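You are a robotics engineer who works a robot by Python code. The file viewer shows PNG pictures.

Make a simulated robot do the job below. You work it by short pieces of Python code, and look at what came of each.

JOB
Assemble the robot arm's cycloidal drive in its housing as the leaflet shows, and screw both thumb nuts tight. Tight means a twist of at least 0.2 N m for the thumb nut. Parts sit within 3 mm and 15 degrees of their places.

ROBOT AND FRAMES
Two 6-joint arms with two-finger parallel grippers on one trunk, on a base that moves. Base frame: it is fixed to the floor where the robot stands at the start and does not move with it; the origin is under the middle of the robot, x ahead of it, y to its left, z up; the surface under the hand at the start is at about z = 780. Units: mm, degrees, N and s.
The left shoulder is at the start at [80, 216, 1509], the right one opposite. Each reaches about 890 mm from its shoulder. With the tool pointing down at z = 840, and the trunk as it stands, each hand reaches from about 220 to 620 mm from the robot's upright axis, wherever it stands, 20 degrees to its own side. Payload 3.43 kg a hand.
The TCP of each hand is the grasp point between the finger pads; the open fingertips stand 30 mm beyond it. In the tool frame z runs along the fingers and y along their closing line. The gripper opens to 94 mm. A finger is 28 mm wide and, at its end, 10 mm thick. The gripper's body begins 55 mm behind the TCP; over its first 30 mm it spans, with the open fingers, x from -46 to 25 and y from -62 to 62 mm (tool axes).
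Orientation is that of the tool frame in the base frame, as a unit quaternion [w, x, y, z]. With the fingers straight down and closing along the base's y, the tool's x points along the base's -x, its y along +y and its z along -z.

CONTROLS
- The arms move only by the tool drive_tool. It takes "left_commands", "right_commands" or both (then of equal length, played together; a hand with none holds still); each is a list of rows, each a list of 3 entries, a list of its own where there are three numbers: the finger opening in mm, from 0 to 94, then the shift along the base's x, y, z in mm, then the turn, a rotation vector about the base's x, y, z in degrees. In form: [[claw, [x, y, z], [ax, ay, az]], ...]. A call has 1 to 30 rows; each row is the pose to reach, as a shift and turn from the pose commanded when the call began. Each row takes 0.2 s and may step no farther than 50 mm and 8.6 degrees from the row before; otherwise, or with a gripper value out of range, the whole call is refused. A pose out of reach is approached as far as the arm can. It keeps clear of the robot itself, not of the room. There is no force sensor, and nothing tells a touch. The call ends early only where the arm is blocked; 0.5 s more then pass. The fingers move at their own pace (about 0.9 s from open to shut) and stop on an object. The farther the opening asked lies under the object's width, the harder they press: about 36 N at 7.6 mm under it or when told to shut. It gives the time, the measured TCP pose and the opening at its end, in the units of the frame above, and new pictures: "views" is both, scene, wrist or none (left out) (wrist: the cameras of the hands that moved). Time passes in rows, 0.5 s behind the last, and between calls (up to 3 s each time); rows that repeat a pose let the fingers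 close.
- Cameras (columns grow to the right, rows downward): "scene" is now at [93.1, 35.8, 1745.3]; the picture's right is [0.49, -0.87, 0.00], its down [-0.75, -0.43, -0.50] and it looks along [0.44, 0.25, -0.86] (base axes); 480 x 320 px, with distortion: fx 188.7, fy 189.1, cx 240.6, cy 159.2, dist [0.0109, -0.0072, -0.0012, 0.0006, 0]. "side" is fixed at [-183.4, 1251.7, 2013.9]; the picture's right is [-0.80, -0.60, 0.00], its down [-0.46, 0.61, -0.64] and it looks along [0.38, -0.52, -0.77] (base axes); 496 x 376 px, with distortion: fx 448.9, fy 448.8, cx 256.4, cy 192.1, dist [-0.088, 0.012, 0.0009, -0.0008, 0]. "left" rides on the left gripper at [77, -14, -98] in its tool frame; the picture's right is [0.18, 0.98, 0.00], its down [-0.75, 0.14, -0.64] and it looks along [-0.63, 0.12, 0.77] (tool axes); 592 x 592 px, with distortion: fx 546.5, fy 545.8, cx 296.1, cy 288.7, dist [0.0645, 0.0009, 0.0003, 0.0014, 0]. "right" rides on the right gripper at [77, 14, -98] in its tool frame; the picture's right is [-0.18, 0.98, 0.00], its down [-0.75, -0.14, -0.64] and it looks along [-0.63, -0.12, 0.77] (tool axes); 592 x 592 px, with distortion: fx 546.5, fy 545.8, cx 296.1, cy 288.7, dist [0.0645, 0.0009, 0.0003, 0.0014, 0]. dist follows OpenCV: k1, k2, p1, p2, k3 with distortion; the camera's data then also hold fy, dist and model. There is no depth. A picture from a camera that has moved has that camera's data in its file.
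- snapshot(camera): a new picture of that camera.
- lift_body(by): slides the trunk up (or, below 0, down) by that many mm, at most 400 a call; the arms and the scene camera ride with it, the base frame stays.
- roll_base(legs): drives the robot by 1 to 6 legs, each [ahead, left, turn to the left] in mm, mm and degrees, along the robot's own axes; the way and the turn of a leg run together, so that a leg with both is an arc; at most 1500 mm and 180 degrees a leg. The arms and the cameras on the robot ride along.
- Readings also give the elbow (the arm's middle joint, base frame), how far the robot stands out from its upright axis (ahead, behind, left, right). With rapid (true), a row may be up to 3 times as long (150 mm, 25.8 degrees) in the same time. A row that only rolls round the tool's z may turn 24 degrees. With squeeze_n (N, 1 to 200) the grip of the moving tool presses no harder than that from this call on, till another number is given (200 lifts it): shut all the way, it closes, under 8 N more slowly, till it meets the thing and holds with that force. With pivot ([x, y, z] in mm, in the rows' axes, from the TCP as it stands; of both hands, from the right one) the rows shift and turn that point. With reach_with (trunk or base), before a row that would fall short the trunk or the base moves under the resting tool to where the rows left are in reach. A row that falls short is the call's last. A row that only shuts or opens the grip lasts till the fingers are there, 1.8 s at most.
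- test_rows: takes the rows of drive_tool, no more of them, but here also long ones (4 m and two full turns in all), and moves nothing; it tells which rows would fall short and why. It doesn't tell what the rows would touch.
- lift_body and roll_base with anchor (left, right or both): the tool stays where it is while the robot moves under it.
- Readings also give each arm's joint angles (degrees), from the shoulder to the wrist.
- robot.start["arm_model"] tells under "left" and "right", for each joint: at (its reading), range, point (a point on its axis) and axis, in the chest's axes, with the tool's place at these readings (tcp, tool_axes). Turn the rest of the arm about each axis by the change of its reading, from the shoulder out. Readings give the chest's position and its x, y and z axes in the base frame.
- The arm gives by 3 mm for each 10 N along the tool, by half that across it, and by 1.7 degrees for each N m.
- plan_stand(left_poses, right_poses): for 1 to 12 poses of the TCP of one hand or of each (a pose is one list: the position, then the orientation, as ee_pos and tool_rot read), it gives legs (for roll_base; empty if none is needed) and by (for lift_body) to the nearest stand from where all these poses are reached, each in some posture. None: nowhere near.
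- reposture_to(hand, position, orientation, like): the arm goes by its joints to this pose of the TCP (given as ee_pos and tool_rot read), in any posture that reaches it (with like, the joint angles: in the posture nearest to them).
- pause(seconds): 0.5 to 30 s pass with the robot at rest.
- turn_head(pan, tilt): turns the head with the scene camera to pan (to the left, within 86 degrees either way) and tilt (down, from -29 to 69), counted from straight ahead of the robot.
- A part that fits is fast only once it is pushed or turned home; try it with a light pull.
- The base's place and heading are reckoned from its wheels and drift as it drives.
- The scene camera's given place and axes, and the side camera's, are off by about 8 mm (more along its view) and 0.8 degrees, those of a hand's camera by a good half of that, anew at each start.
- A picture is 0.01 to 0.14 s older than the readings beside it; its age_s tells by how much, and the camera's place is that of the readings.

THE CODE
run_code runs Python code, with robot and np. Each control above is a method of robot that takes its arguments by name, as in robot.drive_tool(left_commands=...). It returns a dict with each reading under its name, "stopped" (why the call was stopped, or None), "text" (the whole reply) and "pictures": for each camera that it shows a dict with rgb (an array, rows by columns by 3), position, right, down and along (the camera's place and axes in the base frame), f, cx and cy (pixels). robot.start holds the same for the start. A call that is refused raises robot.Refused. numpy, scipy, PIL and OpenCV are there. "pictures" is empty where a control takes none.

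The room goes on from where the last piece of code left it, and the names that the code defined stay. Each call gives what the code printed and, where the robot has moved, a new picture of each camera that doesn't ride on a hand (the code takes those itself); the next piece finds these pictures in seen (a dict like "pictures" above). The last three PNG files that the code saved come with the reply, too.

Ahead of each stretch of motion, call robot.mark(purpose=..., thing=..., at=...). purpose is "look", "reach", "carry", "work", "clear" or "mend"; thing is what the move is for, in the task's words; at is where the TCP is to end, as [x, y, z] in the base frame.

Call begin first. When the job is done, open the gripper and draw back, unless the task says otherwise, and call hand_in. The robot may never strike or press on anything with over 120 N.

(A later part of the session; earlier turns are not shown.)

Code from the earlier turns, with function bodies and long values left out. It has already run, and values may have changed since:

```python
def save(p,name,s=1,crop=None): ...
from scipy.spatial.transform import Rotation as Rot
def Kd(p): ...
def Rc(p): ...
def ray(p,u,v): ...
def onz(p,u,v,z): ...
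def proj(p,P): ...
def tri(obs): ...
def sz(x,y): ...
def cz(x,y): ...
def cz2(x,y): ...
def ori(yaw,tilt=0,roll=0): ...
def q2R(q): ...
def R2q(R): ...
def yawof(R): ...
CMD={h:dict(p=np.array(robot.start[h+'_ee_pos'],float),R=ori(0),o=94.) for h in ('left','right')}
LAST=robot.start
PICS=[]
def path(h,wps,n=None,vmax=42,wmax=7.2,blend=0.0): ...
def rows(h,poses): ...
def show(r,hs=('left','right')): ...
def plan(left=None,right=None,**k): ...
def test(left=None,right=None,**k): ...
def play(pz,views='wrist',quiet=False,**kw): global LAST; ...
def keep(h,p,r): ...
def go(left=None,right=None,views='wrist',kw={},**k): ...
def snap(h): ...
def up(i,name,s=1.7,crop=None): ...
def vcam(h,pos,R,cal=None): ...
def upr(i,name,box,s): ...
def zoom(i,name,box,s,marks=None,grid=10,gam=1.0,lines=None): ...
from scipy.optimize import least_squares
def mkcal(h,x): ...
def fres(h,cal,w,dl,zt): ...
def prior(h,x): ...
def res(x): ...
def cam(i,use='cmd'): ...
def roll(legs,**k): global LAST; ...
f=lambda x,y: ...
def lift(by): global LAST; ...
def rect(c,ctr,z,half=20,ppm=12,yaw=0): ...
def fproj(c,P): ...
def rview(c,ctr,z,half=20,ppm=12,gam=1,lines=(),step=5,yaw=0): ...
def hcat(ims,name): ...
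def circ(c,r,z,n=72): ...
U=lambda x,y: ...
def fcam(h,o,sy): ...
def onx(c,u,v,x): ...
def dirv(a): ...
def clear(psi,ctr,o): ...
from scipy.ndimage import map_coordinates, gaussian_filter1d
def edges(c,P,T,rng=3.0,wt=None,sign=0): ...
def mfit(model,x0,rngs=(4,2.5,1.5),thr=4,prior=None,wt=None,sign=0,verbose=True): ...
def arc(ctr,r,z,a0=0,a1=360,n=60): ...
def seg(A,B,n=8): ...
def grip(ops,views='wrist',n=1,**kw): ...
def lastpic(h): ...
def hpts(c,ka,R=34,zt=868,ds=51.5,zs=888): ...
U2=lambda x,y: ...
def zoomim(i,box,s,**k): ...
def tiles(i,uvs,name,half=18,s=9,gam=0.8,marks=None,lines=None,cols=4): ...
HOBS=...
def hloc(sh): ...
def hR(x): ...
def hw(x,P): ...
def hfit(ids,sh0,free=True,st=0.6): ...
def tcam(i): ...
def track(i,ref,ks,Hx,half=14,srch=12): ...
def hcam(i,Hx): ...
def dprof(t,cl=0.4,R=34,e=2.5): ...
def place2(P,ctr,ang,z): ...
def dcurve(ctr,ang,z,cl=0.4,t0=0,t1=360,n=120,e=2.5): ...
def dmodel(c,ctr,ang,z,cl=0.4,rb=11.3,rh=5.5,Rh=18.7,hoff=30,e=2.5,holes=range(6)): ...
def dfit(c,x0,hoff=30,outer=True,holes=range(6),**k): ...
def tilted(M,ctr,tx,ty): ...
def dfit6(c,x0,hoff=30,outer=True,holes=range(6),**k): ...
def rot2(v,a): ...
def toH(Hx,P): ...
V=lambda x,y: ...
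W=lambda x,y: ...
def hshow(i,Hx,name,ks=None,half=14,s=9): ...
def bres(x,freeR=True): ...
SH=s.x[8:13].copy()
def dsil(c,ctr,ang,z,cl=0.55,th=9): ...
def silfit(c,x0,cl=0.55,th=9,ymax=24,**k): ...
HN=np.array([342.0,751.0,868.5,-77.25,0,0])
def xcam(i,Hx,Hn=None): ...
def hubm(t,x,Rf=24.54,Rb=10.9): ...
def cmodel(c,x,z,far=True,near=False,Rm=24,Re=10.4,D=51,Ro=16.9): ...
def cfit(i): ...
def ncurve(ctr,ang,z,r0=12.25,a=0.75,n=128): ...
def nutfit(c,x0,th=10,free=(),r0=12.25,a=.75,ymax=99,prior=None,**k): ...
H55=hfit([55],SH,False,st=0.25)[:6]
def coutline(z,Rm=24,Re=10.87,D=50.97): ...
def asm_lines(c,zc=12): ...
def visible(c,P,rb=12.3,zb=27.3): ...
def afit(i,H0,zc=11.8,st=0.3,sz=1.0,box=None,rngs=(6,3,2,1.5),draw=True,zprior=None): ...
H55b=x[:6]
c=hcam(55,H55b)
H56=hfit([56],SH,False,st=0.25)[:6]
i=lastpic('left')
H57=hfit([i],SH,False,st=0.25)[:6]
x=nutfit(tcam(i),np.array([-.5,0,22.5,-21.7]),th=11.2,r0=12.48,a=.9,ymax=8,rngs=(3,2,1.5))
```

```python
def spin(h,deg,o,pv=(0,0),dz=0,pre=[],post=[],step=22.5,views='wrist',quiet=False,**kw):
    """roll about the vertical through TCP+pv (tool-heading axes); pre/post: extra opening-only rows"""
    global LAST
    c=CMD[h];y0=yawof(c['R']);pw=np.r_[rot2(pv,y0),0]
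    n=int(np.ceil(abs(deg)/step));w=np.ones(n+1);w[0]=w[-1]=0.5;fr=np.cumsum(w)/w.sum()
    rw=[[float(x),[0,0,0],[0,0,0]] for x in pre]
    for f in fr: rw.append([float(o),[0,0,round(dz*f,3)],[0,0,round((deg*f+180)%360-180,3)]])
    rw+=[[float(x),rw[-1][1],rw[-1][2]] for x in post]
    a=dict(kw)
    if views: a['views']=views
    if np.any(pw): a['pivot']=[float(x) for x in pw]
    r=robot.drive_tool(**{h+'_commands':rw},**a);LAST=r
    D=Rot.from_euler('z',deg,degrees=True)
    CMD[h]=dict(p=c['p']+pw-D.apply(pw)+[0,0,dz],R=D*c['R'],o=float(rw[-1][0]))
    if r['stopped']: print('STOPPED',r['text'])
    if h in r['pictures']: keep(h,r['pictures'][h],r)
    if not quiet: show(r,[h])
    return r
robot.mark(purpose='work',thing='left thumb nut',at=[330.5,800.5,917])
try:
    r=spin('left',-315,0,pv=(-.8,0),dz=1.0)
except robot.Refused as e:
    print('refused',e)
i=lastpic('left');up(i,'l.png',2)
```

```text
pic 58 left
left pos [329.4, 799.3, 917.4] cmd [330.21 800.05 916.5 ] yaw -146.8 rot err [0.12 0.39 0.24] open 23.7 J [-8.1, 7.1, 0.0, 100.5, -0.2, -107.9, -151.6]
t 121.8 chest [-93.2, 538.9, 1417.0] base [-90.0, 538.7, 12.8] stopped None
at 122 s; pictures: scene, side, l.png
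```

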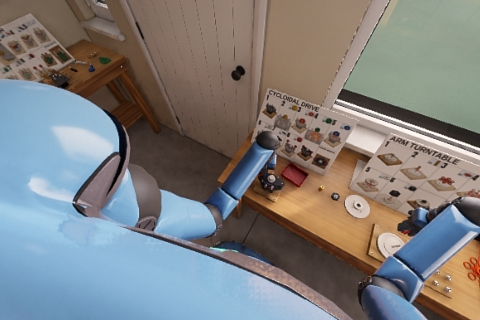

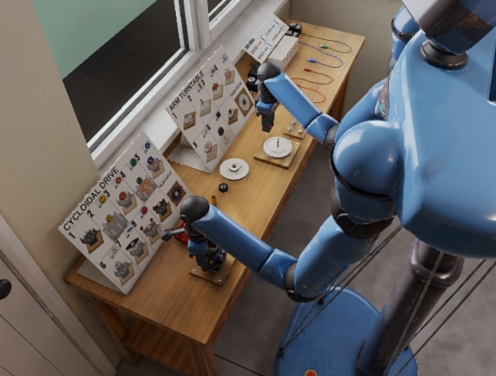

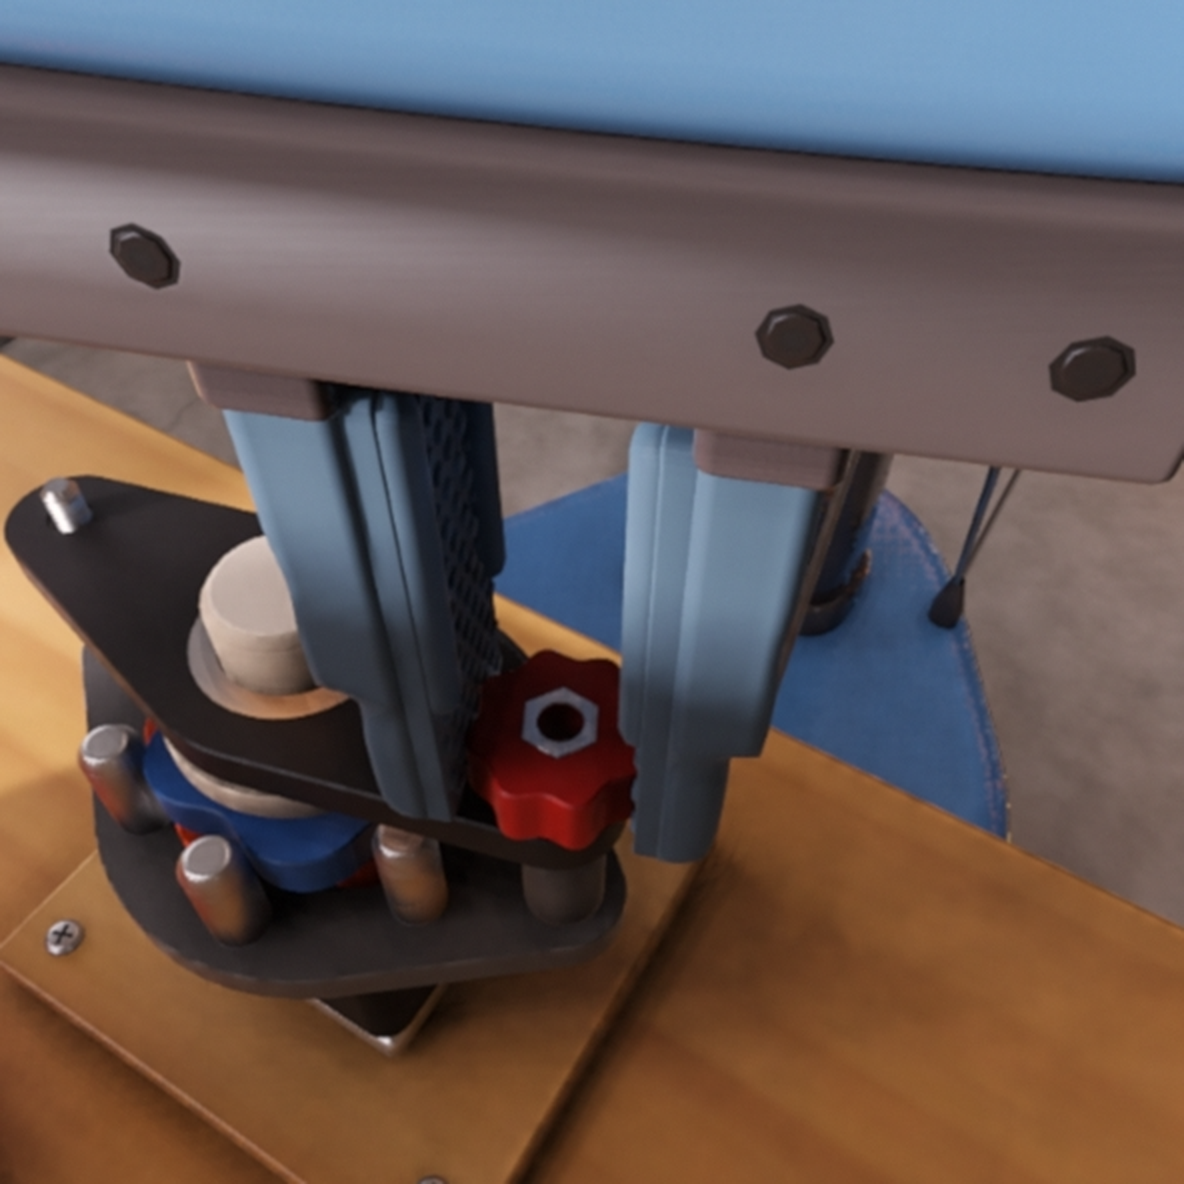

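```python
HOBS[58]={1:U2(106,743),2:U2(207,856),8:U2(59,487)}
print(fproj(cam(58),hw(H56,hloc(SH))))
hshow(58,H56,'a.png',ks=[1,2,3,8],half=18,s=7)
x=nutfit(tcam(58),np.array([-.5,0,22.5,-21.7]),th=11.2,r0=12.48,a=.9,ymax=8,rngs=(3,2,1.5))
```

```text
[[509.24 292.  ]
 [541.32 223.38]
 [490.14 166.25]
 [391.55 177.71]
 [337.79 244.29]
 [361.26 305.18]
 [432.8  323.77]
 [437.56 256.77]
 [564.83 351.95]
 [312.3  220.68]
 [444.73 252.09]]
fit [ -1.13   0.    22.47 -21.11] n 59 med 0.12
at 122 s; pictures: a.png
```

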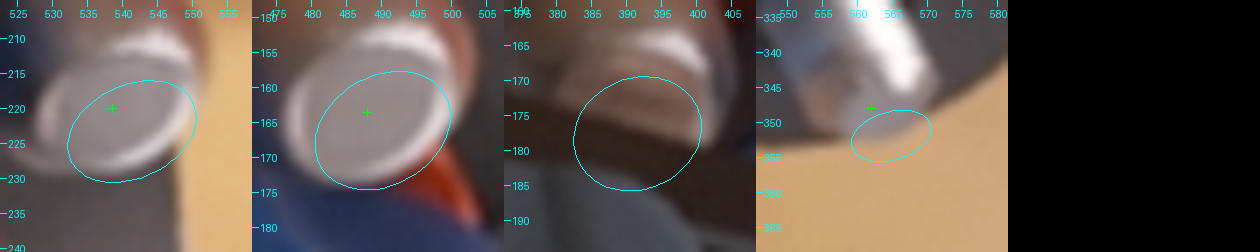

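```python
def nutheight(i,sg,nb=(-1.0,0,-32.4),H0=None):
    p=PICS[i];c=cam(i);ks=list(HOBS[i]);N=p['cp']+np.r_[rot2(nb[:2],yawof(p['cR'])),nb[2]]
    def rs(x):
        q=toH(x,N);return np.r_[((fproj(c,hw(x,hloc(SH)[ks]))-np.array([HOBS[i][j] for j in ks]))/.4).ravel(),x[4:6]/.3,(q[:2]-[sg*50.8,0])/.25]
    s=least_squares(rs,HN if H0 is None else H0);q=toH(s.x,N);print(i,'H',s.x,'nut bottom',q,'gap',round(q[2]-11.8,2),'chi',np.sqrt(np.mean(s.fun**2)).round(2));return s.x
HOBS[58]={1:(539.2,220.7),2:(487.6,163.3),3:(389.5,174.5),8:(563,349)}
for i in (56,57,58): nutheight(i,-1)
```

```text
56 H [342.27 750.75 869.65 -77.49   0.05  -0.19] nut bottom [-50.94  -0.11  17.44] gap 5.64 chi 0.53
57 H [342.25 750.75 865.61 -77.51   0.04  -0.18] nut bottom [-50.93  -0.1   17.48] gap 5.68 chi 0.51
58 H [342.2  751.14 868.33 -77.39  -0.26  -0.09] nut bottom [-50.62  -0.07  16.01] gap 4.21 chi 0.47
at 122 s; pictures: none, as the robot has not moved
```

```python
def spin(h,deg,o,sh=(0,0,0),pre=[],post=[],step=22.5,views='wrist',quiet=False,**kw):
    global LAST
    c=CMD[h];sh=np.array(sh,float)
    n=int(np.ceil(abs(deg)/step));w=np.ones(n+1);w[0]=w[-1]=0.5;fr=np.cumsum(w)/w.sum()
    rw=[[float(x),[0,0,0],[0,0,0]] for x in pre]
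    for f in fr: rw.append([float(o),[round(float(v),3) for v in sh*f],[0,0,round((deg*f+180)%360-180,3)]])
    rw+=[[float(x),rw[-1][1],rw[-1][2]] for x in post]
    a=dict(kw)
    if views: a['views']=views
    r=robot.drive_tool(**{h+'_commands':rw},**a);LAST=r
    CMD[h]=dict(p=c['p']+sh,R=Rot.from_euler('z',deg,degrees=True)*c['R'],o=float(rw[-1][0]))
    if r['stopped']: print('STOPPED',r['text'])
    if h in r['pictures']: keep(h,r['pictures'][h],r)
    if not quiet: show(r,[h])
    return r
robot.mark(purpose='work',thing='left thumb nut',at=[331.2,800.5,915])
r=spin('left',315,36,sh=np.array([331.2,800.5,917.2])-CMD['left']['p'],pre=[36],post=[0],squeeze_n=28);i=lastpic('left')
x=nutfit(tcam(i),np.array([0,0,22.5,-21.7]),th=11.2,r0=12.48,a=.9,ymax=8,rngs=(4,2,1.5))
o=track(i,56,[1,2,3,5],H56,half=12);Hx=nutheight(i,-1,(x[0],x[1],x[3]-11.2))
zoom(i,'a.png',(250,130,380,280),5,gam=0.6)
```

```text
pic 59 left
left pos [332.3, 800.0, 917.2] cmd [331.2 800.5 917.2] yaw 168.3 rot err [0.26 0.32 0.29] open 23.9 J [-8.1, 7.3, 0.0, 100.2, -0.3, -107.7, 163.4]
t 126.7 chest [-92.4, 538.7, 1416.7] base [-90.0, 538.7, 12.8] stopped None
fit [  1.08   0.02  22.29 -21.02] n 60 med 0.11
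59 H [341.43 751.04 868.61 -77.37   0.01  -0.06] nut bottom [-50.93  -0.15  16.38] gap 4.58 chi 0.51
at 127 s; pictures: scene, side, a.png
```

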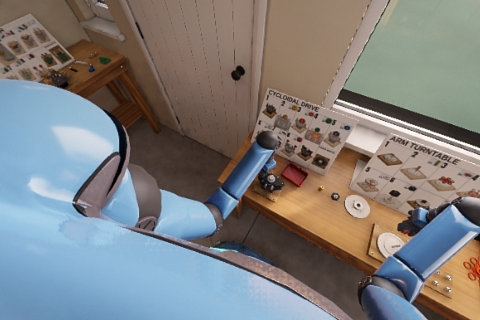

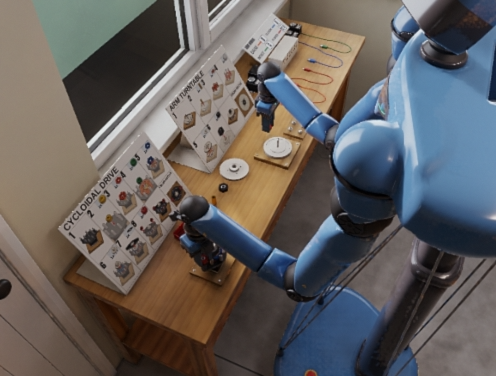

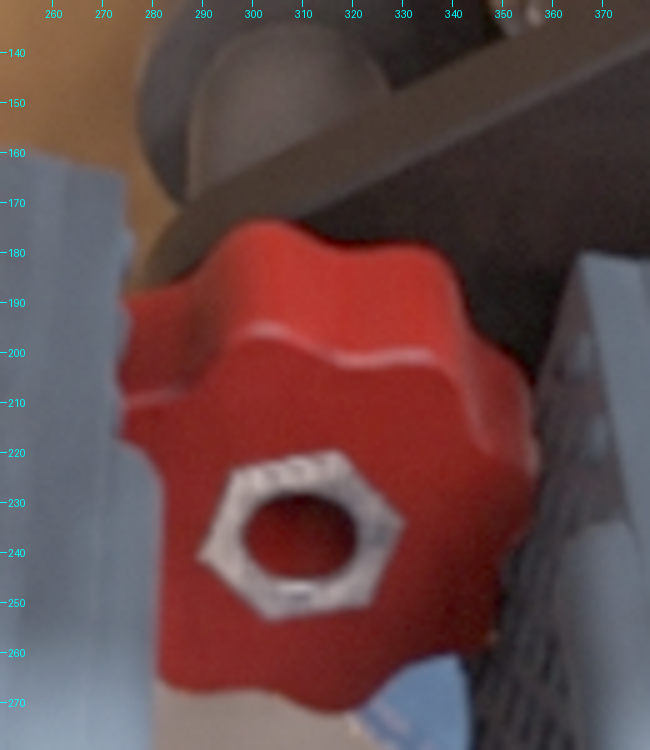

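```python
def spin(h,deg,o,sh=(0,0,0),pv=(0,0),pre=[],post=[],step=22.5,views='wrist',quiet=False,**kw):
    global LAST
    c=CMD[h];sh=np.array(sh,float);pw=np.r_[rot2(pv,yawof(c['R'])),0]
    n=int(np.ceil(abs(deg)/step));w=np.ones(n+1);w[0]=w[-1]=0.5;fr=np.cumsum(w)/w.sum()
    rw=[[float(x),[0,0,0],[0,0,0]] for x in pre]
    for f in fr: rw.append([float(o),[round(float(v),3) for v in sh*f],[0,0,round((deg*f+180)%360-180,3)]])
    rw+=[[float(x),rw[-1][1],rw[-1][2]] for x in post]
    a=dict(kw)
    if views: a['views']=views
    if np.any(pw): a['pivot']=[float(x) for x in pw]
    r=robot.drive_tool(**{h+'_commands':rw},**a);LAST=r
    D=Rot.from_euler('z',deg,degrees=True)
    CMD[h]=dict(p=c['p']+sh+pw-D.apply(pw),R=D*c['R'],o=float(rw[-1][0]))
    if r['stopped']: print('STOPPED',r['text'])
    if h in r['pictures']: keep(h,r['pictures'][h],r)
    if not quiet: show(r,[h])
    return r
def nutin(i,x0=(0,0,22.5,-21.3)): return nutfit(tcam(i),np.array(x0,float),th=11.2,r0=12.48,a=.9,ymax=8,rngs=(4,2,1.5))
r=spin('left',-315,0,sh=(0,0,-1.3),pv=(1.0,0));i=lastpic('left')
x=nutin(i,(1,0,22.5,-21));o=track(i,58,[1,2,3,8],H56,half=11);Hx=nutheight(i,-1,(x[0],x[1],x[3]-11.2))
hcat([zoomim(k,(250,130,380,280),4,gam=0.6) for k in (58,i)],'a.png')
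```

```text
pic 60 left
left pos [330.8, 801.4, 916.6] cmd [331.06 801.25 915.9 ] yaw -147.1 rot err [ 0.19  0.17 -0.12] open 23.9 J [-7.8, 7.2, 0.0, 100.2, -0.1, -107.7, -152.2]
t 130.1 chest [-91.8, 537.9, 1417.8] base [-90.0, 538.6, 12.8] stopped None
fit [  1.07   0.05  22.2  -20.99] n 58 med 0.12
60 H [341.66 751.24 868.77 -76.96  -0.2   -0.1 ] nut bottom [-50.64  -0.02  15.13] gap 3.33 chi 0.43
at 130 s; pictures: scene, side, a.png
```

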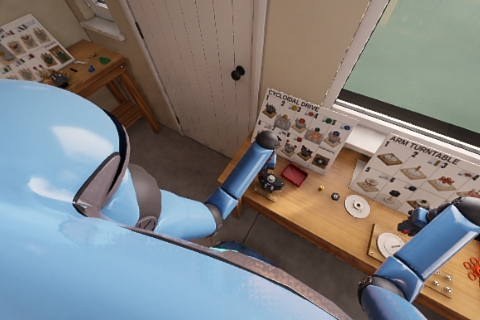

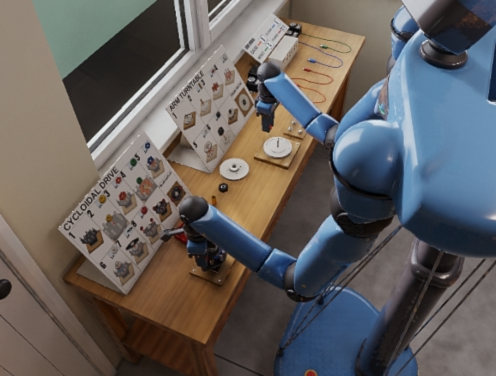

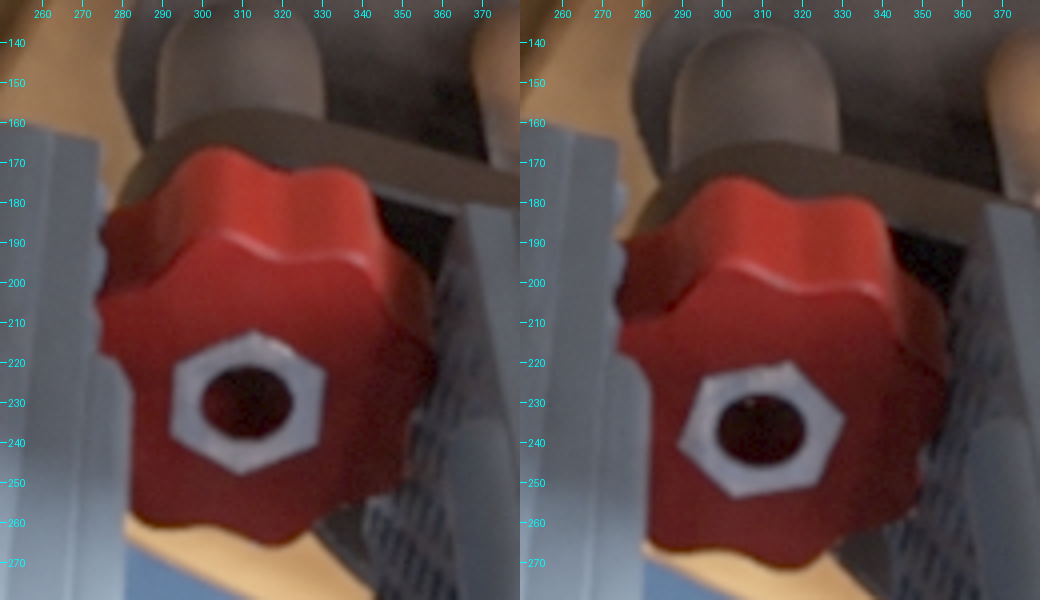

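```python
def regrip(h,p,ref,ks,sg,deg=315):
    r=spin(h,deg,36,sh=np.array(p)-CMD[h]['p'],pre=[36],post=[0]);i=lastpic(h)
    x=nutin(i);track(i,ref,ks,HN if h=='left' else HR,half=12);nutheight(i,sg,(x[0],x[1],x[3]-11.2));return x
x=regrip('left',[330.4,800.65,916.0],59,[1,2,3,5],-1)
r=spin('left',-315,0,sh=(0,0,-1.1),pv=(x[0]+.2,0));i=lastpic('left')
x=nutin(i,x);o=track(i,60,[1,2,3,8],HN,half=11);Hx=nutheight(i,-1,(x[0],x[1],x[3]-11.2))
hcat([zoomim(k,(250,130,380,280),4,gam=0.6) for k in (i-1,i)],'a.png')
```

```text
pic 61 left
left pos [331.3, 801.5, 916.2] cmd [330.4  800.65 916.  ] yaw 168.1 rot err [0.26 0.32 0.07] open 23.9 J [-8.0, 7.1, 0.0, 100.2, -0.3, -107.5, 163.1]
t 135.2 chest [-94.7, 538.4, 1417.4] base [-90.0, 538.7, 12.8] stopped None
fit [ -0.09  -0.02  21.86 -20.33] n 58 med 0.1
61 H [341.95 751.05 868.81 -77.2    0.02  -0.04] nut bottom [-50.91  -0.17  15.65] gap 3.85 chi 0.52
pic 62 left
left pos [331.1, 800.5, 914.6] cmd [330.38 800.74 914.9 ] yaw -147.1 rot err [-0.02  0.47 -0.12] open 23.9 J [-7.9, 7.1, 0.0, 100.1, -0.1, -107.5, -152.1]
t 138.6 chest [-94.3, 538.8, 1417.4] base [-90.0, 538.7, 12.8] stopped None
fit [ -0.11   0.03  22.2  -20.33] n 59 med 0.11
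62 H [341.87 751.33 869.12 -77.03  -0.13  -0.08] nut bottom [-50.69   0.01  14.39] gap 2.59 chi 0.32
at 139 s; pictures: scene, side, a.png
```

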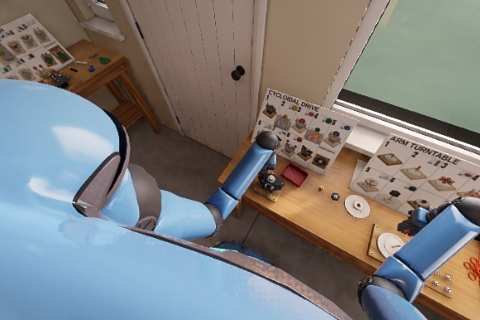

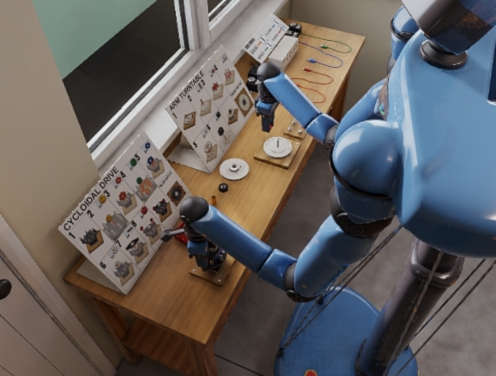

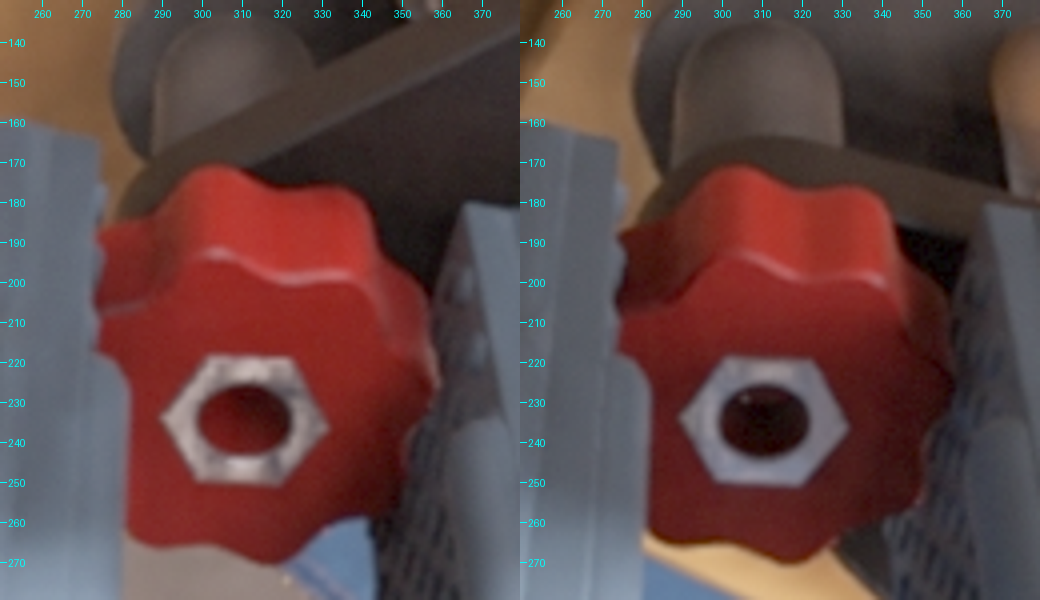

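```python
x=regrip('left',[330.4,800.65,915.7],61,[1,2,3,5],-1)
r=spin('left',-315,0,sh=(0,0,-0.9),pv=(x[0]+.2,0));i=lastpic('left')
x=nutin(i,x);o=track(i,62,[1,2,3,8],HN,half=11);Hx=nutheight(i,-1,(x[0],x[1],x[3]-11.2))
hcat([zoomim(k,(250,130,380,280),4,gam=0.6) for k in (i-1,i)],'a.png')
```

```text
pic 63 left
left pos [328.8, 801.3, 915.8] cmd [330.4  800.65 915.7 ] yaw 168.1 rot err [0.14 0.22 0.07] open 23.9 J [-7.9, 6.8, 0.0, 100.5, -0.1, -107.4, 163.1]
t 144.5 chest [-94.5, 538.6, 1417.4] base [-90.1, 538.6, 12.8] stopped None
fit [ -1.1   -0.04  21.9  -20.73] n 59 med 0.09
63 H [342.68 750.87 868.68 -77.35   0.04  -0.02] nut bottom [-50.85  -0.06  15.06] gap 3.26 chi 0.66
pic 64 left
left pos [330.1, 800.6, 915.9] cmd [330.53 799.97 914.8 ] yaw -146.9 rot err [0.04 0.25 0.1 ] open 23.9 J [-8.0, 6.9, 0.0, 100.2, -0.2, -107.2, -151.8]
t 147.9 chest [-93.0, 538.1, 1416.7] base [-90.1, 538.6, 12.8] stopped None
fit [ -1.12   0.01  22.1  -20.66] n 58 med 0.14
64 H [342.54 751.15 869.6  -77.21  -0.12   0.04] nut bottom [-50.62   0.13  13.43] gap 1.63 chi 0.37
at 148 s; pictures: scene, side, a.png
```

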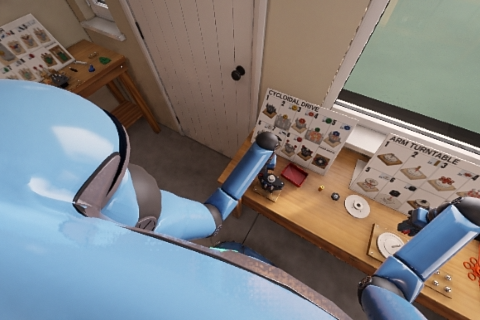

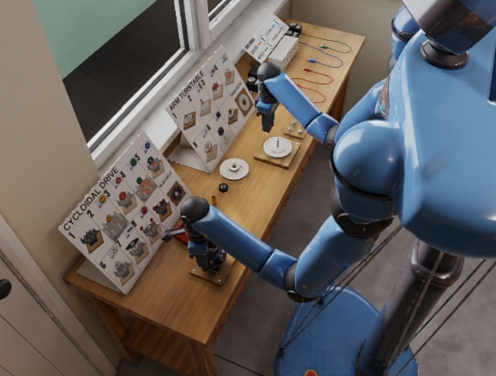

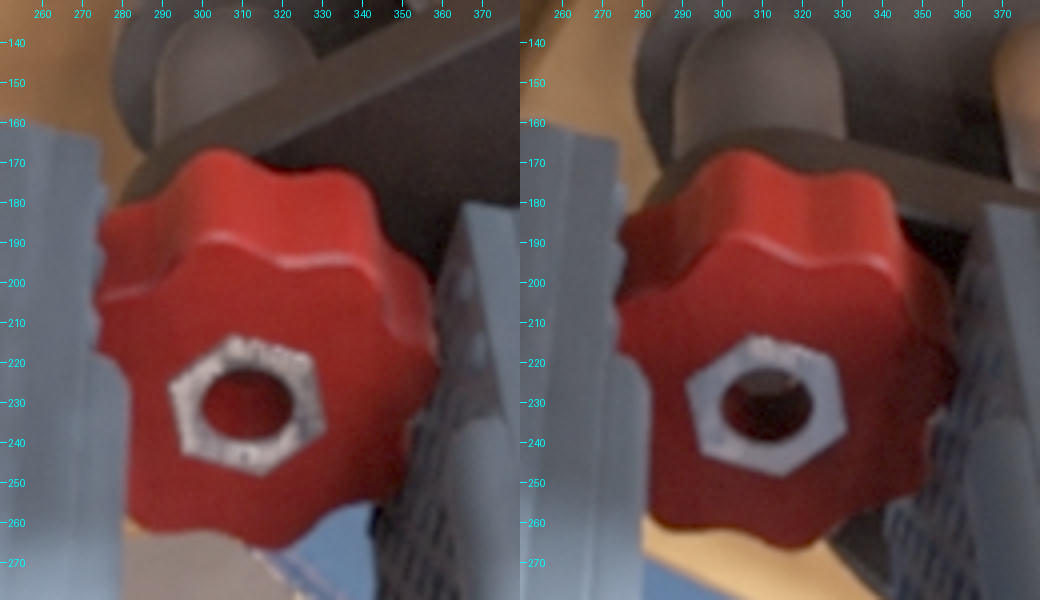

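```python
def hexang(i,x):
    t=tcam(i);a=np.radians(np.arange(0,360,2));acc=0
    for rr in (5.0,5.3,5.6):
        uv=fproj(t,np.c_[x[0]+rr*np.cos(a),x[1]+rr*np.sin(a),np.full(len(a),x[3]+0.5)])
        im=t['rgb'].astype(float);g=map_coordinates((im[...,1]+im[...,2])/(im.sum(2)+1),[uv[:,1],uv[:,0]],order=1)
        acc=acc+np.sum(g*np.exp(6j*a))
    return np.degrees(np.angle(acc))/6
def state(i,x0):
    x=nutfit(tcam(i),np.array(x0,float),th=11.2,r0=12.48,a=.9,ymax=8,rngs=(4,2,1.5),verbose=False);p=PICS[i]
    lag=(yawof(p['eR'])-yawof(p['cR'])+180)%360-180
    print('  pic',i,'nut',x,'hex %.1f'%hexang(i,x),'open',p['open'],'wrist lag %.2f'%lag);return x,hexang(i,x)
for i in range(59,65): state(i,(0,0,22.5,-21))
def feel(h,x,segs,dzper=-0.9/315):
    x,h0=state(lastpic(h),x);l0=x[2]
    for d in segs:
        spin(h,-d,0,sh=(0,0,dzper*d),pv=(x[0]+.2,0),quiet=True)
        x1,h1=state(lastpic(h),x)
        if abs((h1-h0+30)%60-30)>2.5 or abs(x1[2]-l0)>2 or LAST['stopped']: print('nut has stopped');return False
    return True
x=regrip('left',[330.6,800.6,915.0],63,[1,2,3,5],-1)
ok=feel('left',x,[105,105,105]);i=lastpic('left')
hcat([zoomim(k,(250,130,380,280),2.6,gam=0.6) for k in range(65,i+1)],'a.png')
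```

```text
pic 59 nut [  1.06  -0.01  22.14 -20.97] hex -7.5 open 23.9 wrist lag 0.29
  pic 60 nut [  1.07   0.05  22.2  -20.99] hex -7.6 open 23.9 wrist lag -0.12
  pic 61 nut [ -0.09  -0.02  21.86 -20.33] hex -22.5 open 23.9 wrist lag 0.07
  pic 62 nut [ -0.11   0.03  22.2  -20.33] hex -22.4 open 23.9 wrist lag -0.12
  pic 63 nut [ -1.1   -0.04  21.9  -20.73] hex 22.5 open 23.9 wrist lag 0.07
  pic 64 nut [ -1.13   0.01  22.1  -20.66] hex 21.4 open 23.9 wrist lag 0.10
pic 65 left
left pos [329.7, 799.8, 916.5] cmd [330.6 800.6 915. ] yaw 168.3 rot err [0.25 0.2  0.29] open 24.0 J [-8.0, 6.9, 0.0, 100.4, -0.2, -107.3, 163.3]
t 153.7 chest [-92.5, 537.9, 1416.8] base [-90.0, 538.7, 12.8] stopped None
fit [ -0.24  -0.03  21.39 -22.19] n 58 med 0.09
65 H [341.94 750.94 867.63 -77.43   0.04   0.1 ] nut bottom [-50.89  -0.05  13.93] gap 2.13 chi 0.59
  pic 65 nut [ -0.23  -0.04  21.39 -22.2 ] hex 6.3 open 24.0 wrist lag 0.29
pic 66 left
  pic 66 nut [ -0.16   0.02  21.37 -22.33] hex 6.7 open 24.0 wrist lag -0.07
pic 67 left
  pic 67 nut [ -0.55  -0.23  21.82 -21.38] hex 7.2 open 23.6 wrist lag 0.42
pic 68 left
  pic 68 nut [ -0.22   0.07  16.96 -21.18] hex -12.6 open 24.5 wrist lag 0.10
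nut has stopped
at 159 s; pictures: scene, side, a.png
```

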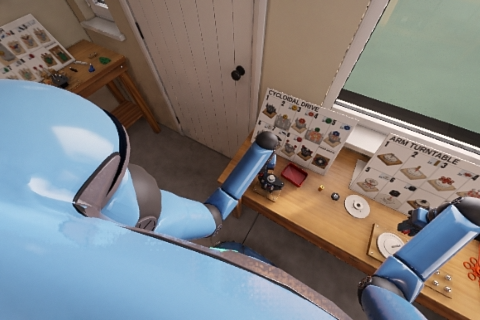

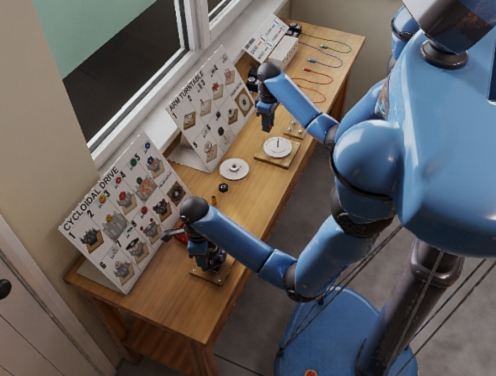

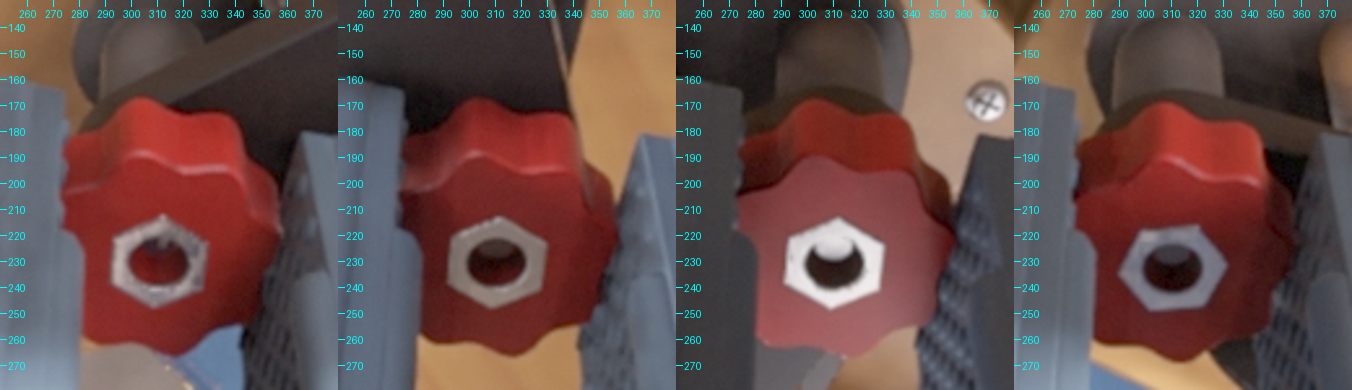

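```python
x=np.array([-.2,0,17,-21.2])
r=spin('left',-12,0,step=6);i=lastpic('left');state(i,(-.2,0,29,-21.2))
for k in (68,i):
    track(k,64,[1,2,3,8],HN,half=11);nutheight(k,-1,(0,0,-32.4))
hcat([zoomim(k,(250,130,380,280),4,gam=0.6) for k in (68,i)],'a.png')
```

```text
pic 69 left
left pos [329.9, 801.0, 914.1] cmd [330.6  800.58 914.1 ] yaw -158.1 rot err [0.09 0.13 0.9 ] open 24.2 J [-7.9, 7.0, 0.0, 100.0, -0.1, -107.1, -163.2]
t 159.6 chest [-92.6, 537.7, 1416.7] base [-90.0, 538.7, 12.8] stopped None
  pic 69 nut [  0.11   0.05  24.37 -21.41] hex -5.8 open 24.2 wrist lag 0.90
68 H [341.8  751.07 868.68 -77.25  -0.18   0.04] nut bottom [-50.72  -0.01  13.17] gap 1.37 chi 0.32
weak 1 0.7473426461219788
weak 8 0.39965754747390747
69 H [340.92 751.38 869.09 -78.77  -0.54  -0.52] nut bottom [-50.12  -0.45  13.17] gap 1.37 chi 2.16
at 160 s; pictures: scene, side, a.png
```

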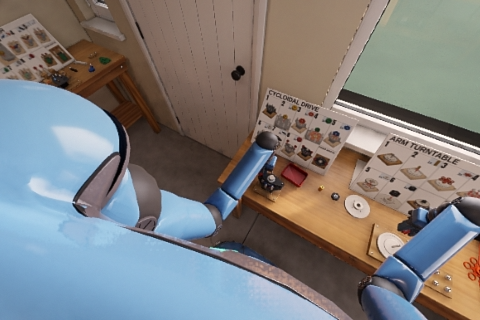

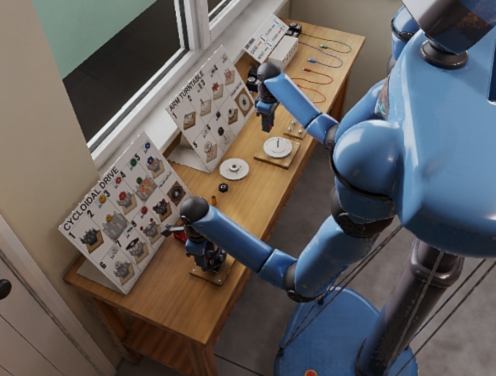

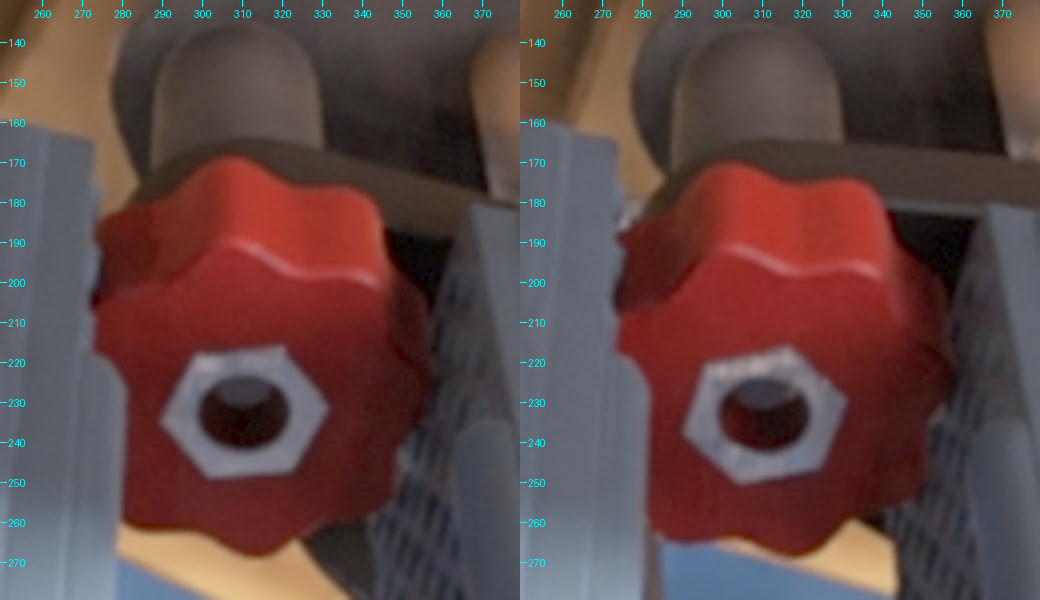

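```python
for k in (10,12): x2=nutfit(tcam(k),np.array([0,0,22.5,-22.]),th=11.2,r0=12.48,a=.9,ymax=8,rngs=(4,2,1.5))
SR=HN[:2]+50.8*dirv(HN[3]);print(SR)
robot.mark(purpose='clear',thing='left thumb nut',at=[315,965,950])
r=grip({'left':40.},views=None,quiet=True)
R=CMD['left']['R'];p=CMD['left']['p']
WL=[([p[0],p[1],945],ori(-155),44),([322,890,952],ori(-110),55),([315,965,950],ori(-60),60)]
WR=[([440,430,960],ori(80),0),([385,600,962],ori(150),0),([357,690,960],ori(200),0),([SR[0],SR[1],950],ori(210),0)]
test(left=WL,right=WR,wmax=8.2)
```

```text
fit [ -1.35   0.21  22.99 -20.98] n 60 med 0.13
fit [ -1.2    0.18  22.63 -21.17] n 60 med 0.09
[353.21 701.45]
26 rows: right hand would fall short: row 24, 25, 26 (row 24: joint 6 at its end (1 is at the shoulder); short by 3.0 mm and 36.0 degrees; another posture of the arm reaches the last pose; with reach_with the robot looks for a place from which the rows are in reach)
at 161 s; pictures: scene, side
```

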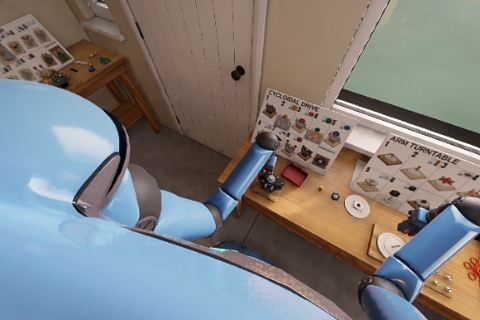

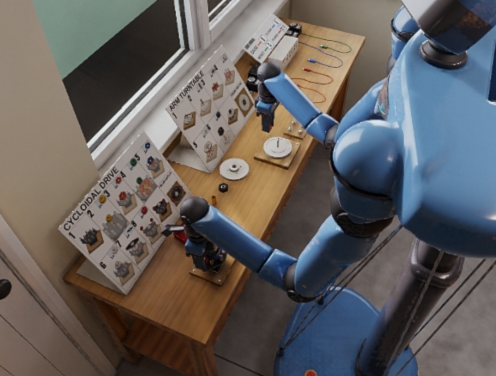

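```python
def unwrap(rw):
    prev=np.zeros(3);out=[]
    for o,s_,a in rw:
        a=np.array(a);n=np.linalg.norm(a)
        if n>1e-6:
            b=a*(1-360/n)
            if np.linalg.norm(b-prev)<np.linalg.norm(a-prev): a=b
        prev=a;out.append([o,s_,[float(v) for v in a]])
    return out
pz=plan(left=WL,right=WR,wmax=8.2)
print(robot.test_rows(**{h+'_commands':unwrap(rows(h,v)) for h,v in pz.items()})['text'])
print(np.round([np.linalg.norm(a[0]-b[0]) for a,b in zip(pz['left'],pz['right'])]))
print(np.round([a[0] for a in pz['left'][:9]]))
```

```text
every row is in reach
[546. 525. 507. 492. 478. 466. 456. 446. 437. 427. 416. 404. 391. 377.
 364. 351. 338. 327. 317. 307. 297. 288. 280. 273. 268. 266.]
[[331. 801. 927.]
 [331. 801. 945.]
 [330. 802. 946.]
 [330. 806. 948.]
 [329. 813. 949.]
 [329. 821. 950.]
 [328. 830. 950.]
 [327. 840. 951.]
 [326. 851. 951.]]
at 161 s; pictures: scene, side
```

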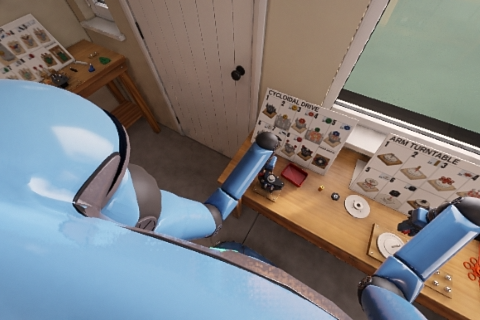

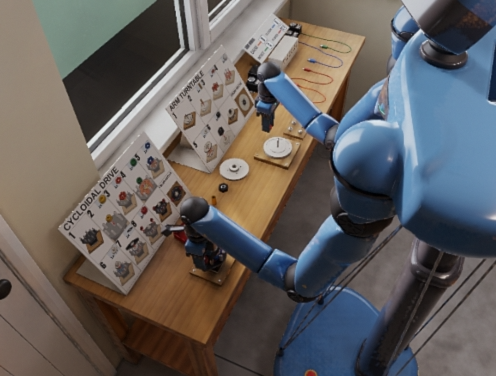

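```python
robot.mark(purpose='carry',thing='second thumb nut',at=[SR[0],SR[1],918])
r=play(pz);i=lastpic('right');up(i,'r.png',2);up(lastpic('left'),'l.png',1.5)
hshow(i,HN,'a.png',ks=list(range(10)),half=22,s=6)
```

```text
pic 70 right
pic 71 left
left pos [316.3, 965.2, 950.0] cmd [315. 965. 950.] yaw -59.8 rot err [-0.4   0.23  0.16] open 60.0 J [14.9, 13.3, 0.0, 98.1, 0.2, -111.8, -87.6]
right pos [353.7, 701.1, 948.0] cmd [353.21 701.45 950.  ] yaw -150.0 rot err [0.02 0.36 0.02] open 23.5 J [-35.0, 21.0, 0.0, 86.7, 0.3, -107.9, -162.0]
t 167.0 chest [-92.1, 538.6, 1417.4] base [-90.0, 538.7, 12.8] stopped None
at 167 s; pictures: scene, side, r.png, l.png, a.png
```

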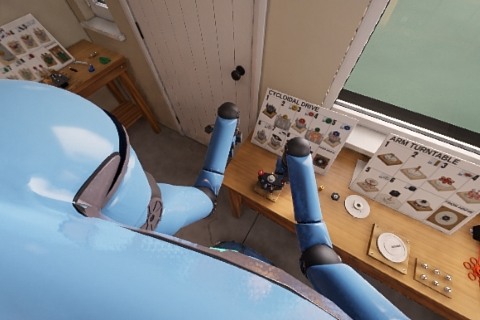

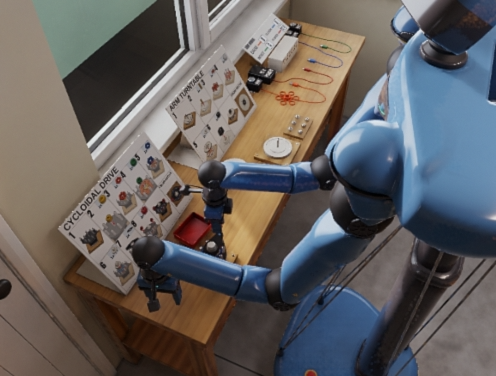

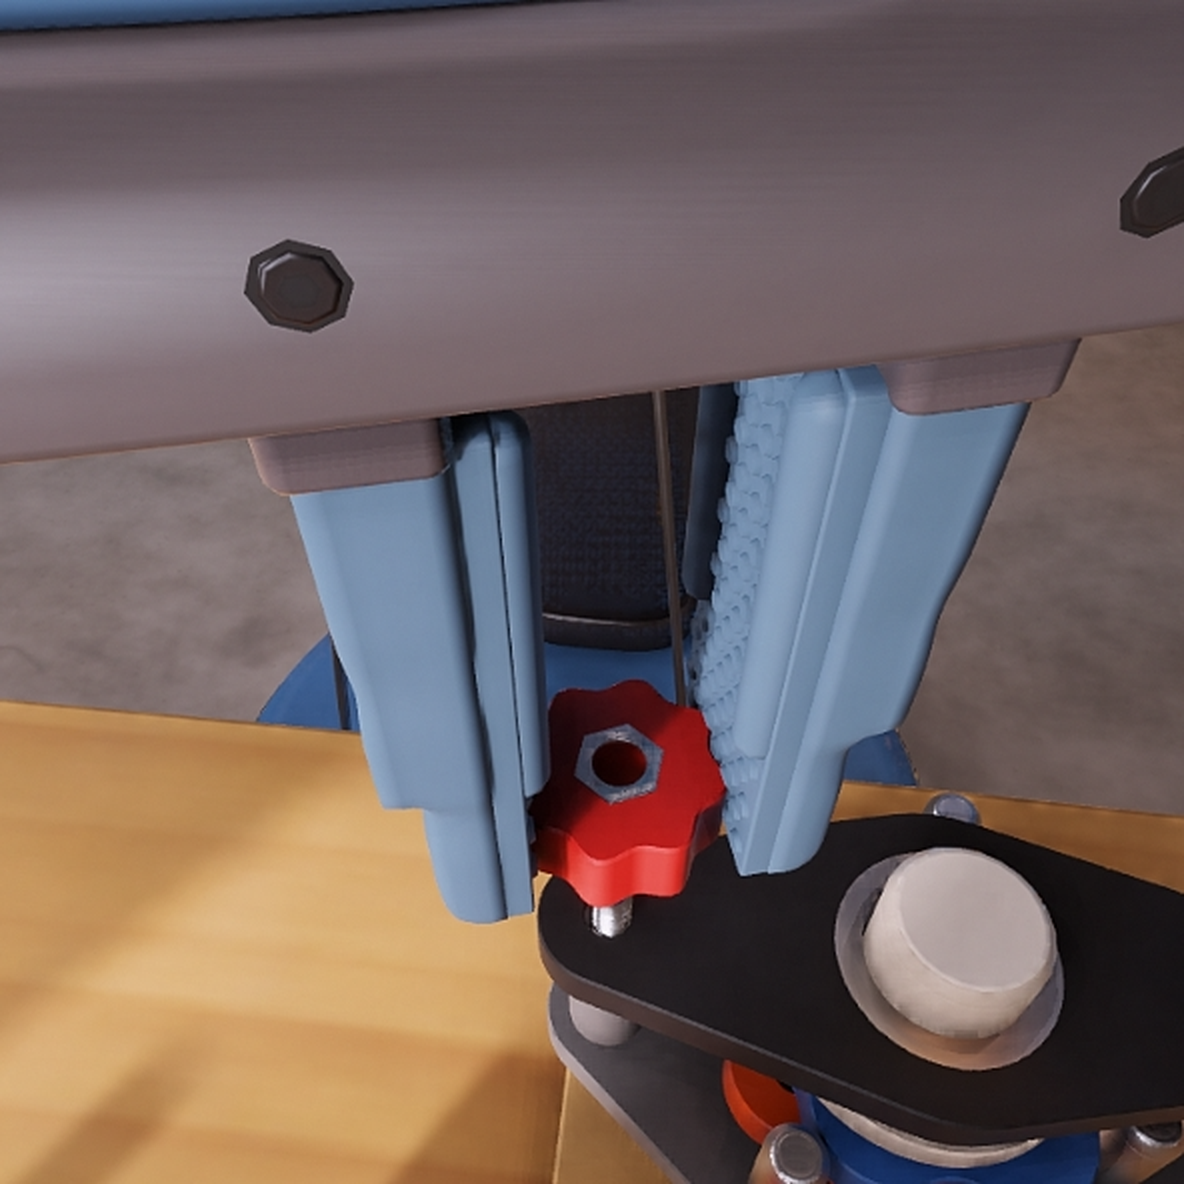

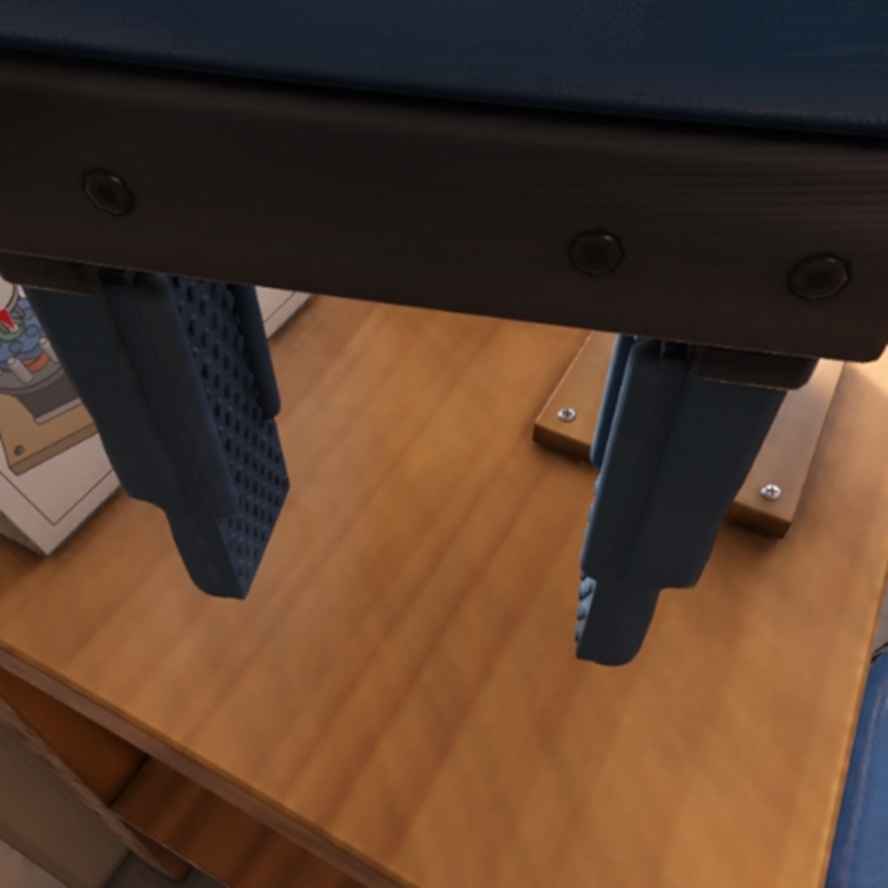

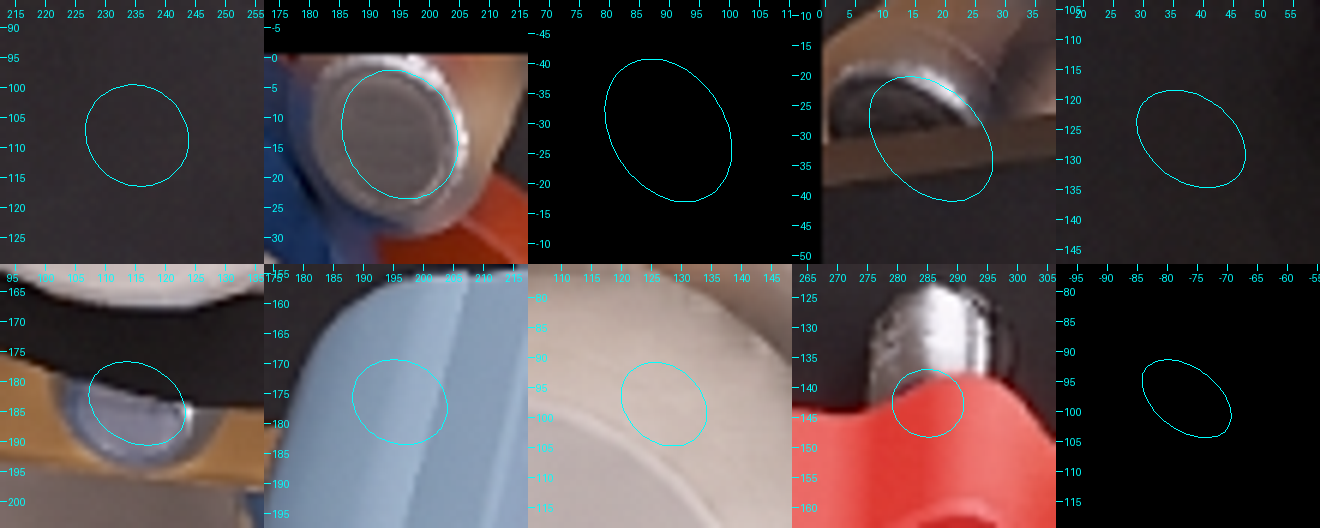

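```python
HOBS[70]={1:(194,13.7),3:(13.5,31.5),5:(113.5,185.2)}
c=cam(70)
def rs(x):
    return np.r_[((fproj(c,hw(x,np.r_[hloc(SH)[[1,3,5]],[[50.8,0,12.1]]]))-np.array(list(HOBS[70].values())+[(285.6,132.2)]))/.6).ravel(),x[4:6]/.4]
s=least_squares(rs,HN);HR=s.x;print(HR,s.fun)
x=afit(70,HR,box=[(180,130,400,400)])
x2=nutfit(tcam(70),np.array([-1,0,22.5,-21.]),th=11.2,r0=12.48,a=.9,ymax=8,rngs=(4,2,1.5))
for H_ in (HR,x[:6]): print('stud',hw(H_,[50.8,0,21.2]),'nut in housing',toH(H_,CMD['right']['p']+np.r_[rot2(x2[:2],210),x2[3]-11.2]))
c=hcam(70,HR);zoom(70,'a.png',(0,0,340,200),4,lines=asm_lines(c,11.8),gam=0.6,grid=20,marks=fproj(c,hloc(SH)))
```

```text
[342.47 751.16 870.92 -77.34   0.12  -0.29] [-0.21 -0.05  0.51 -0.39 -0.27  0.81 -0.08 -0.23  0.3  -0.73]
fit [342.19 751.35 870.22 -77.25   0.07  -0.72   0.08  -1.05] n 107 med 0.12
fit [ -1.37   0.18  22.52 -20.96] n 60 med 0.13
stud [353.49 701.55 892.07] nut in housing [50.57  1.2  46.97]
stud [353.13 701.78 891.5 ] nut in housing [50.94  1.69 47.53]
at 167 s; pictures: a.png
```

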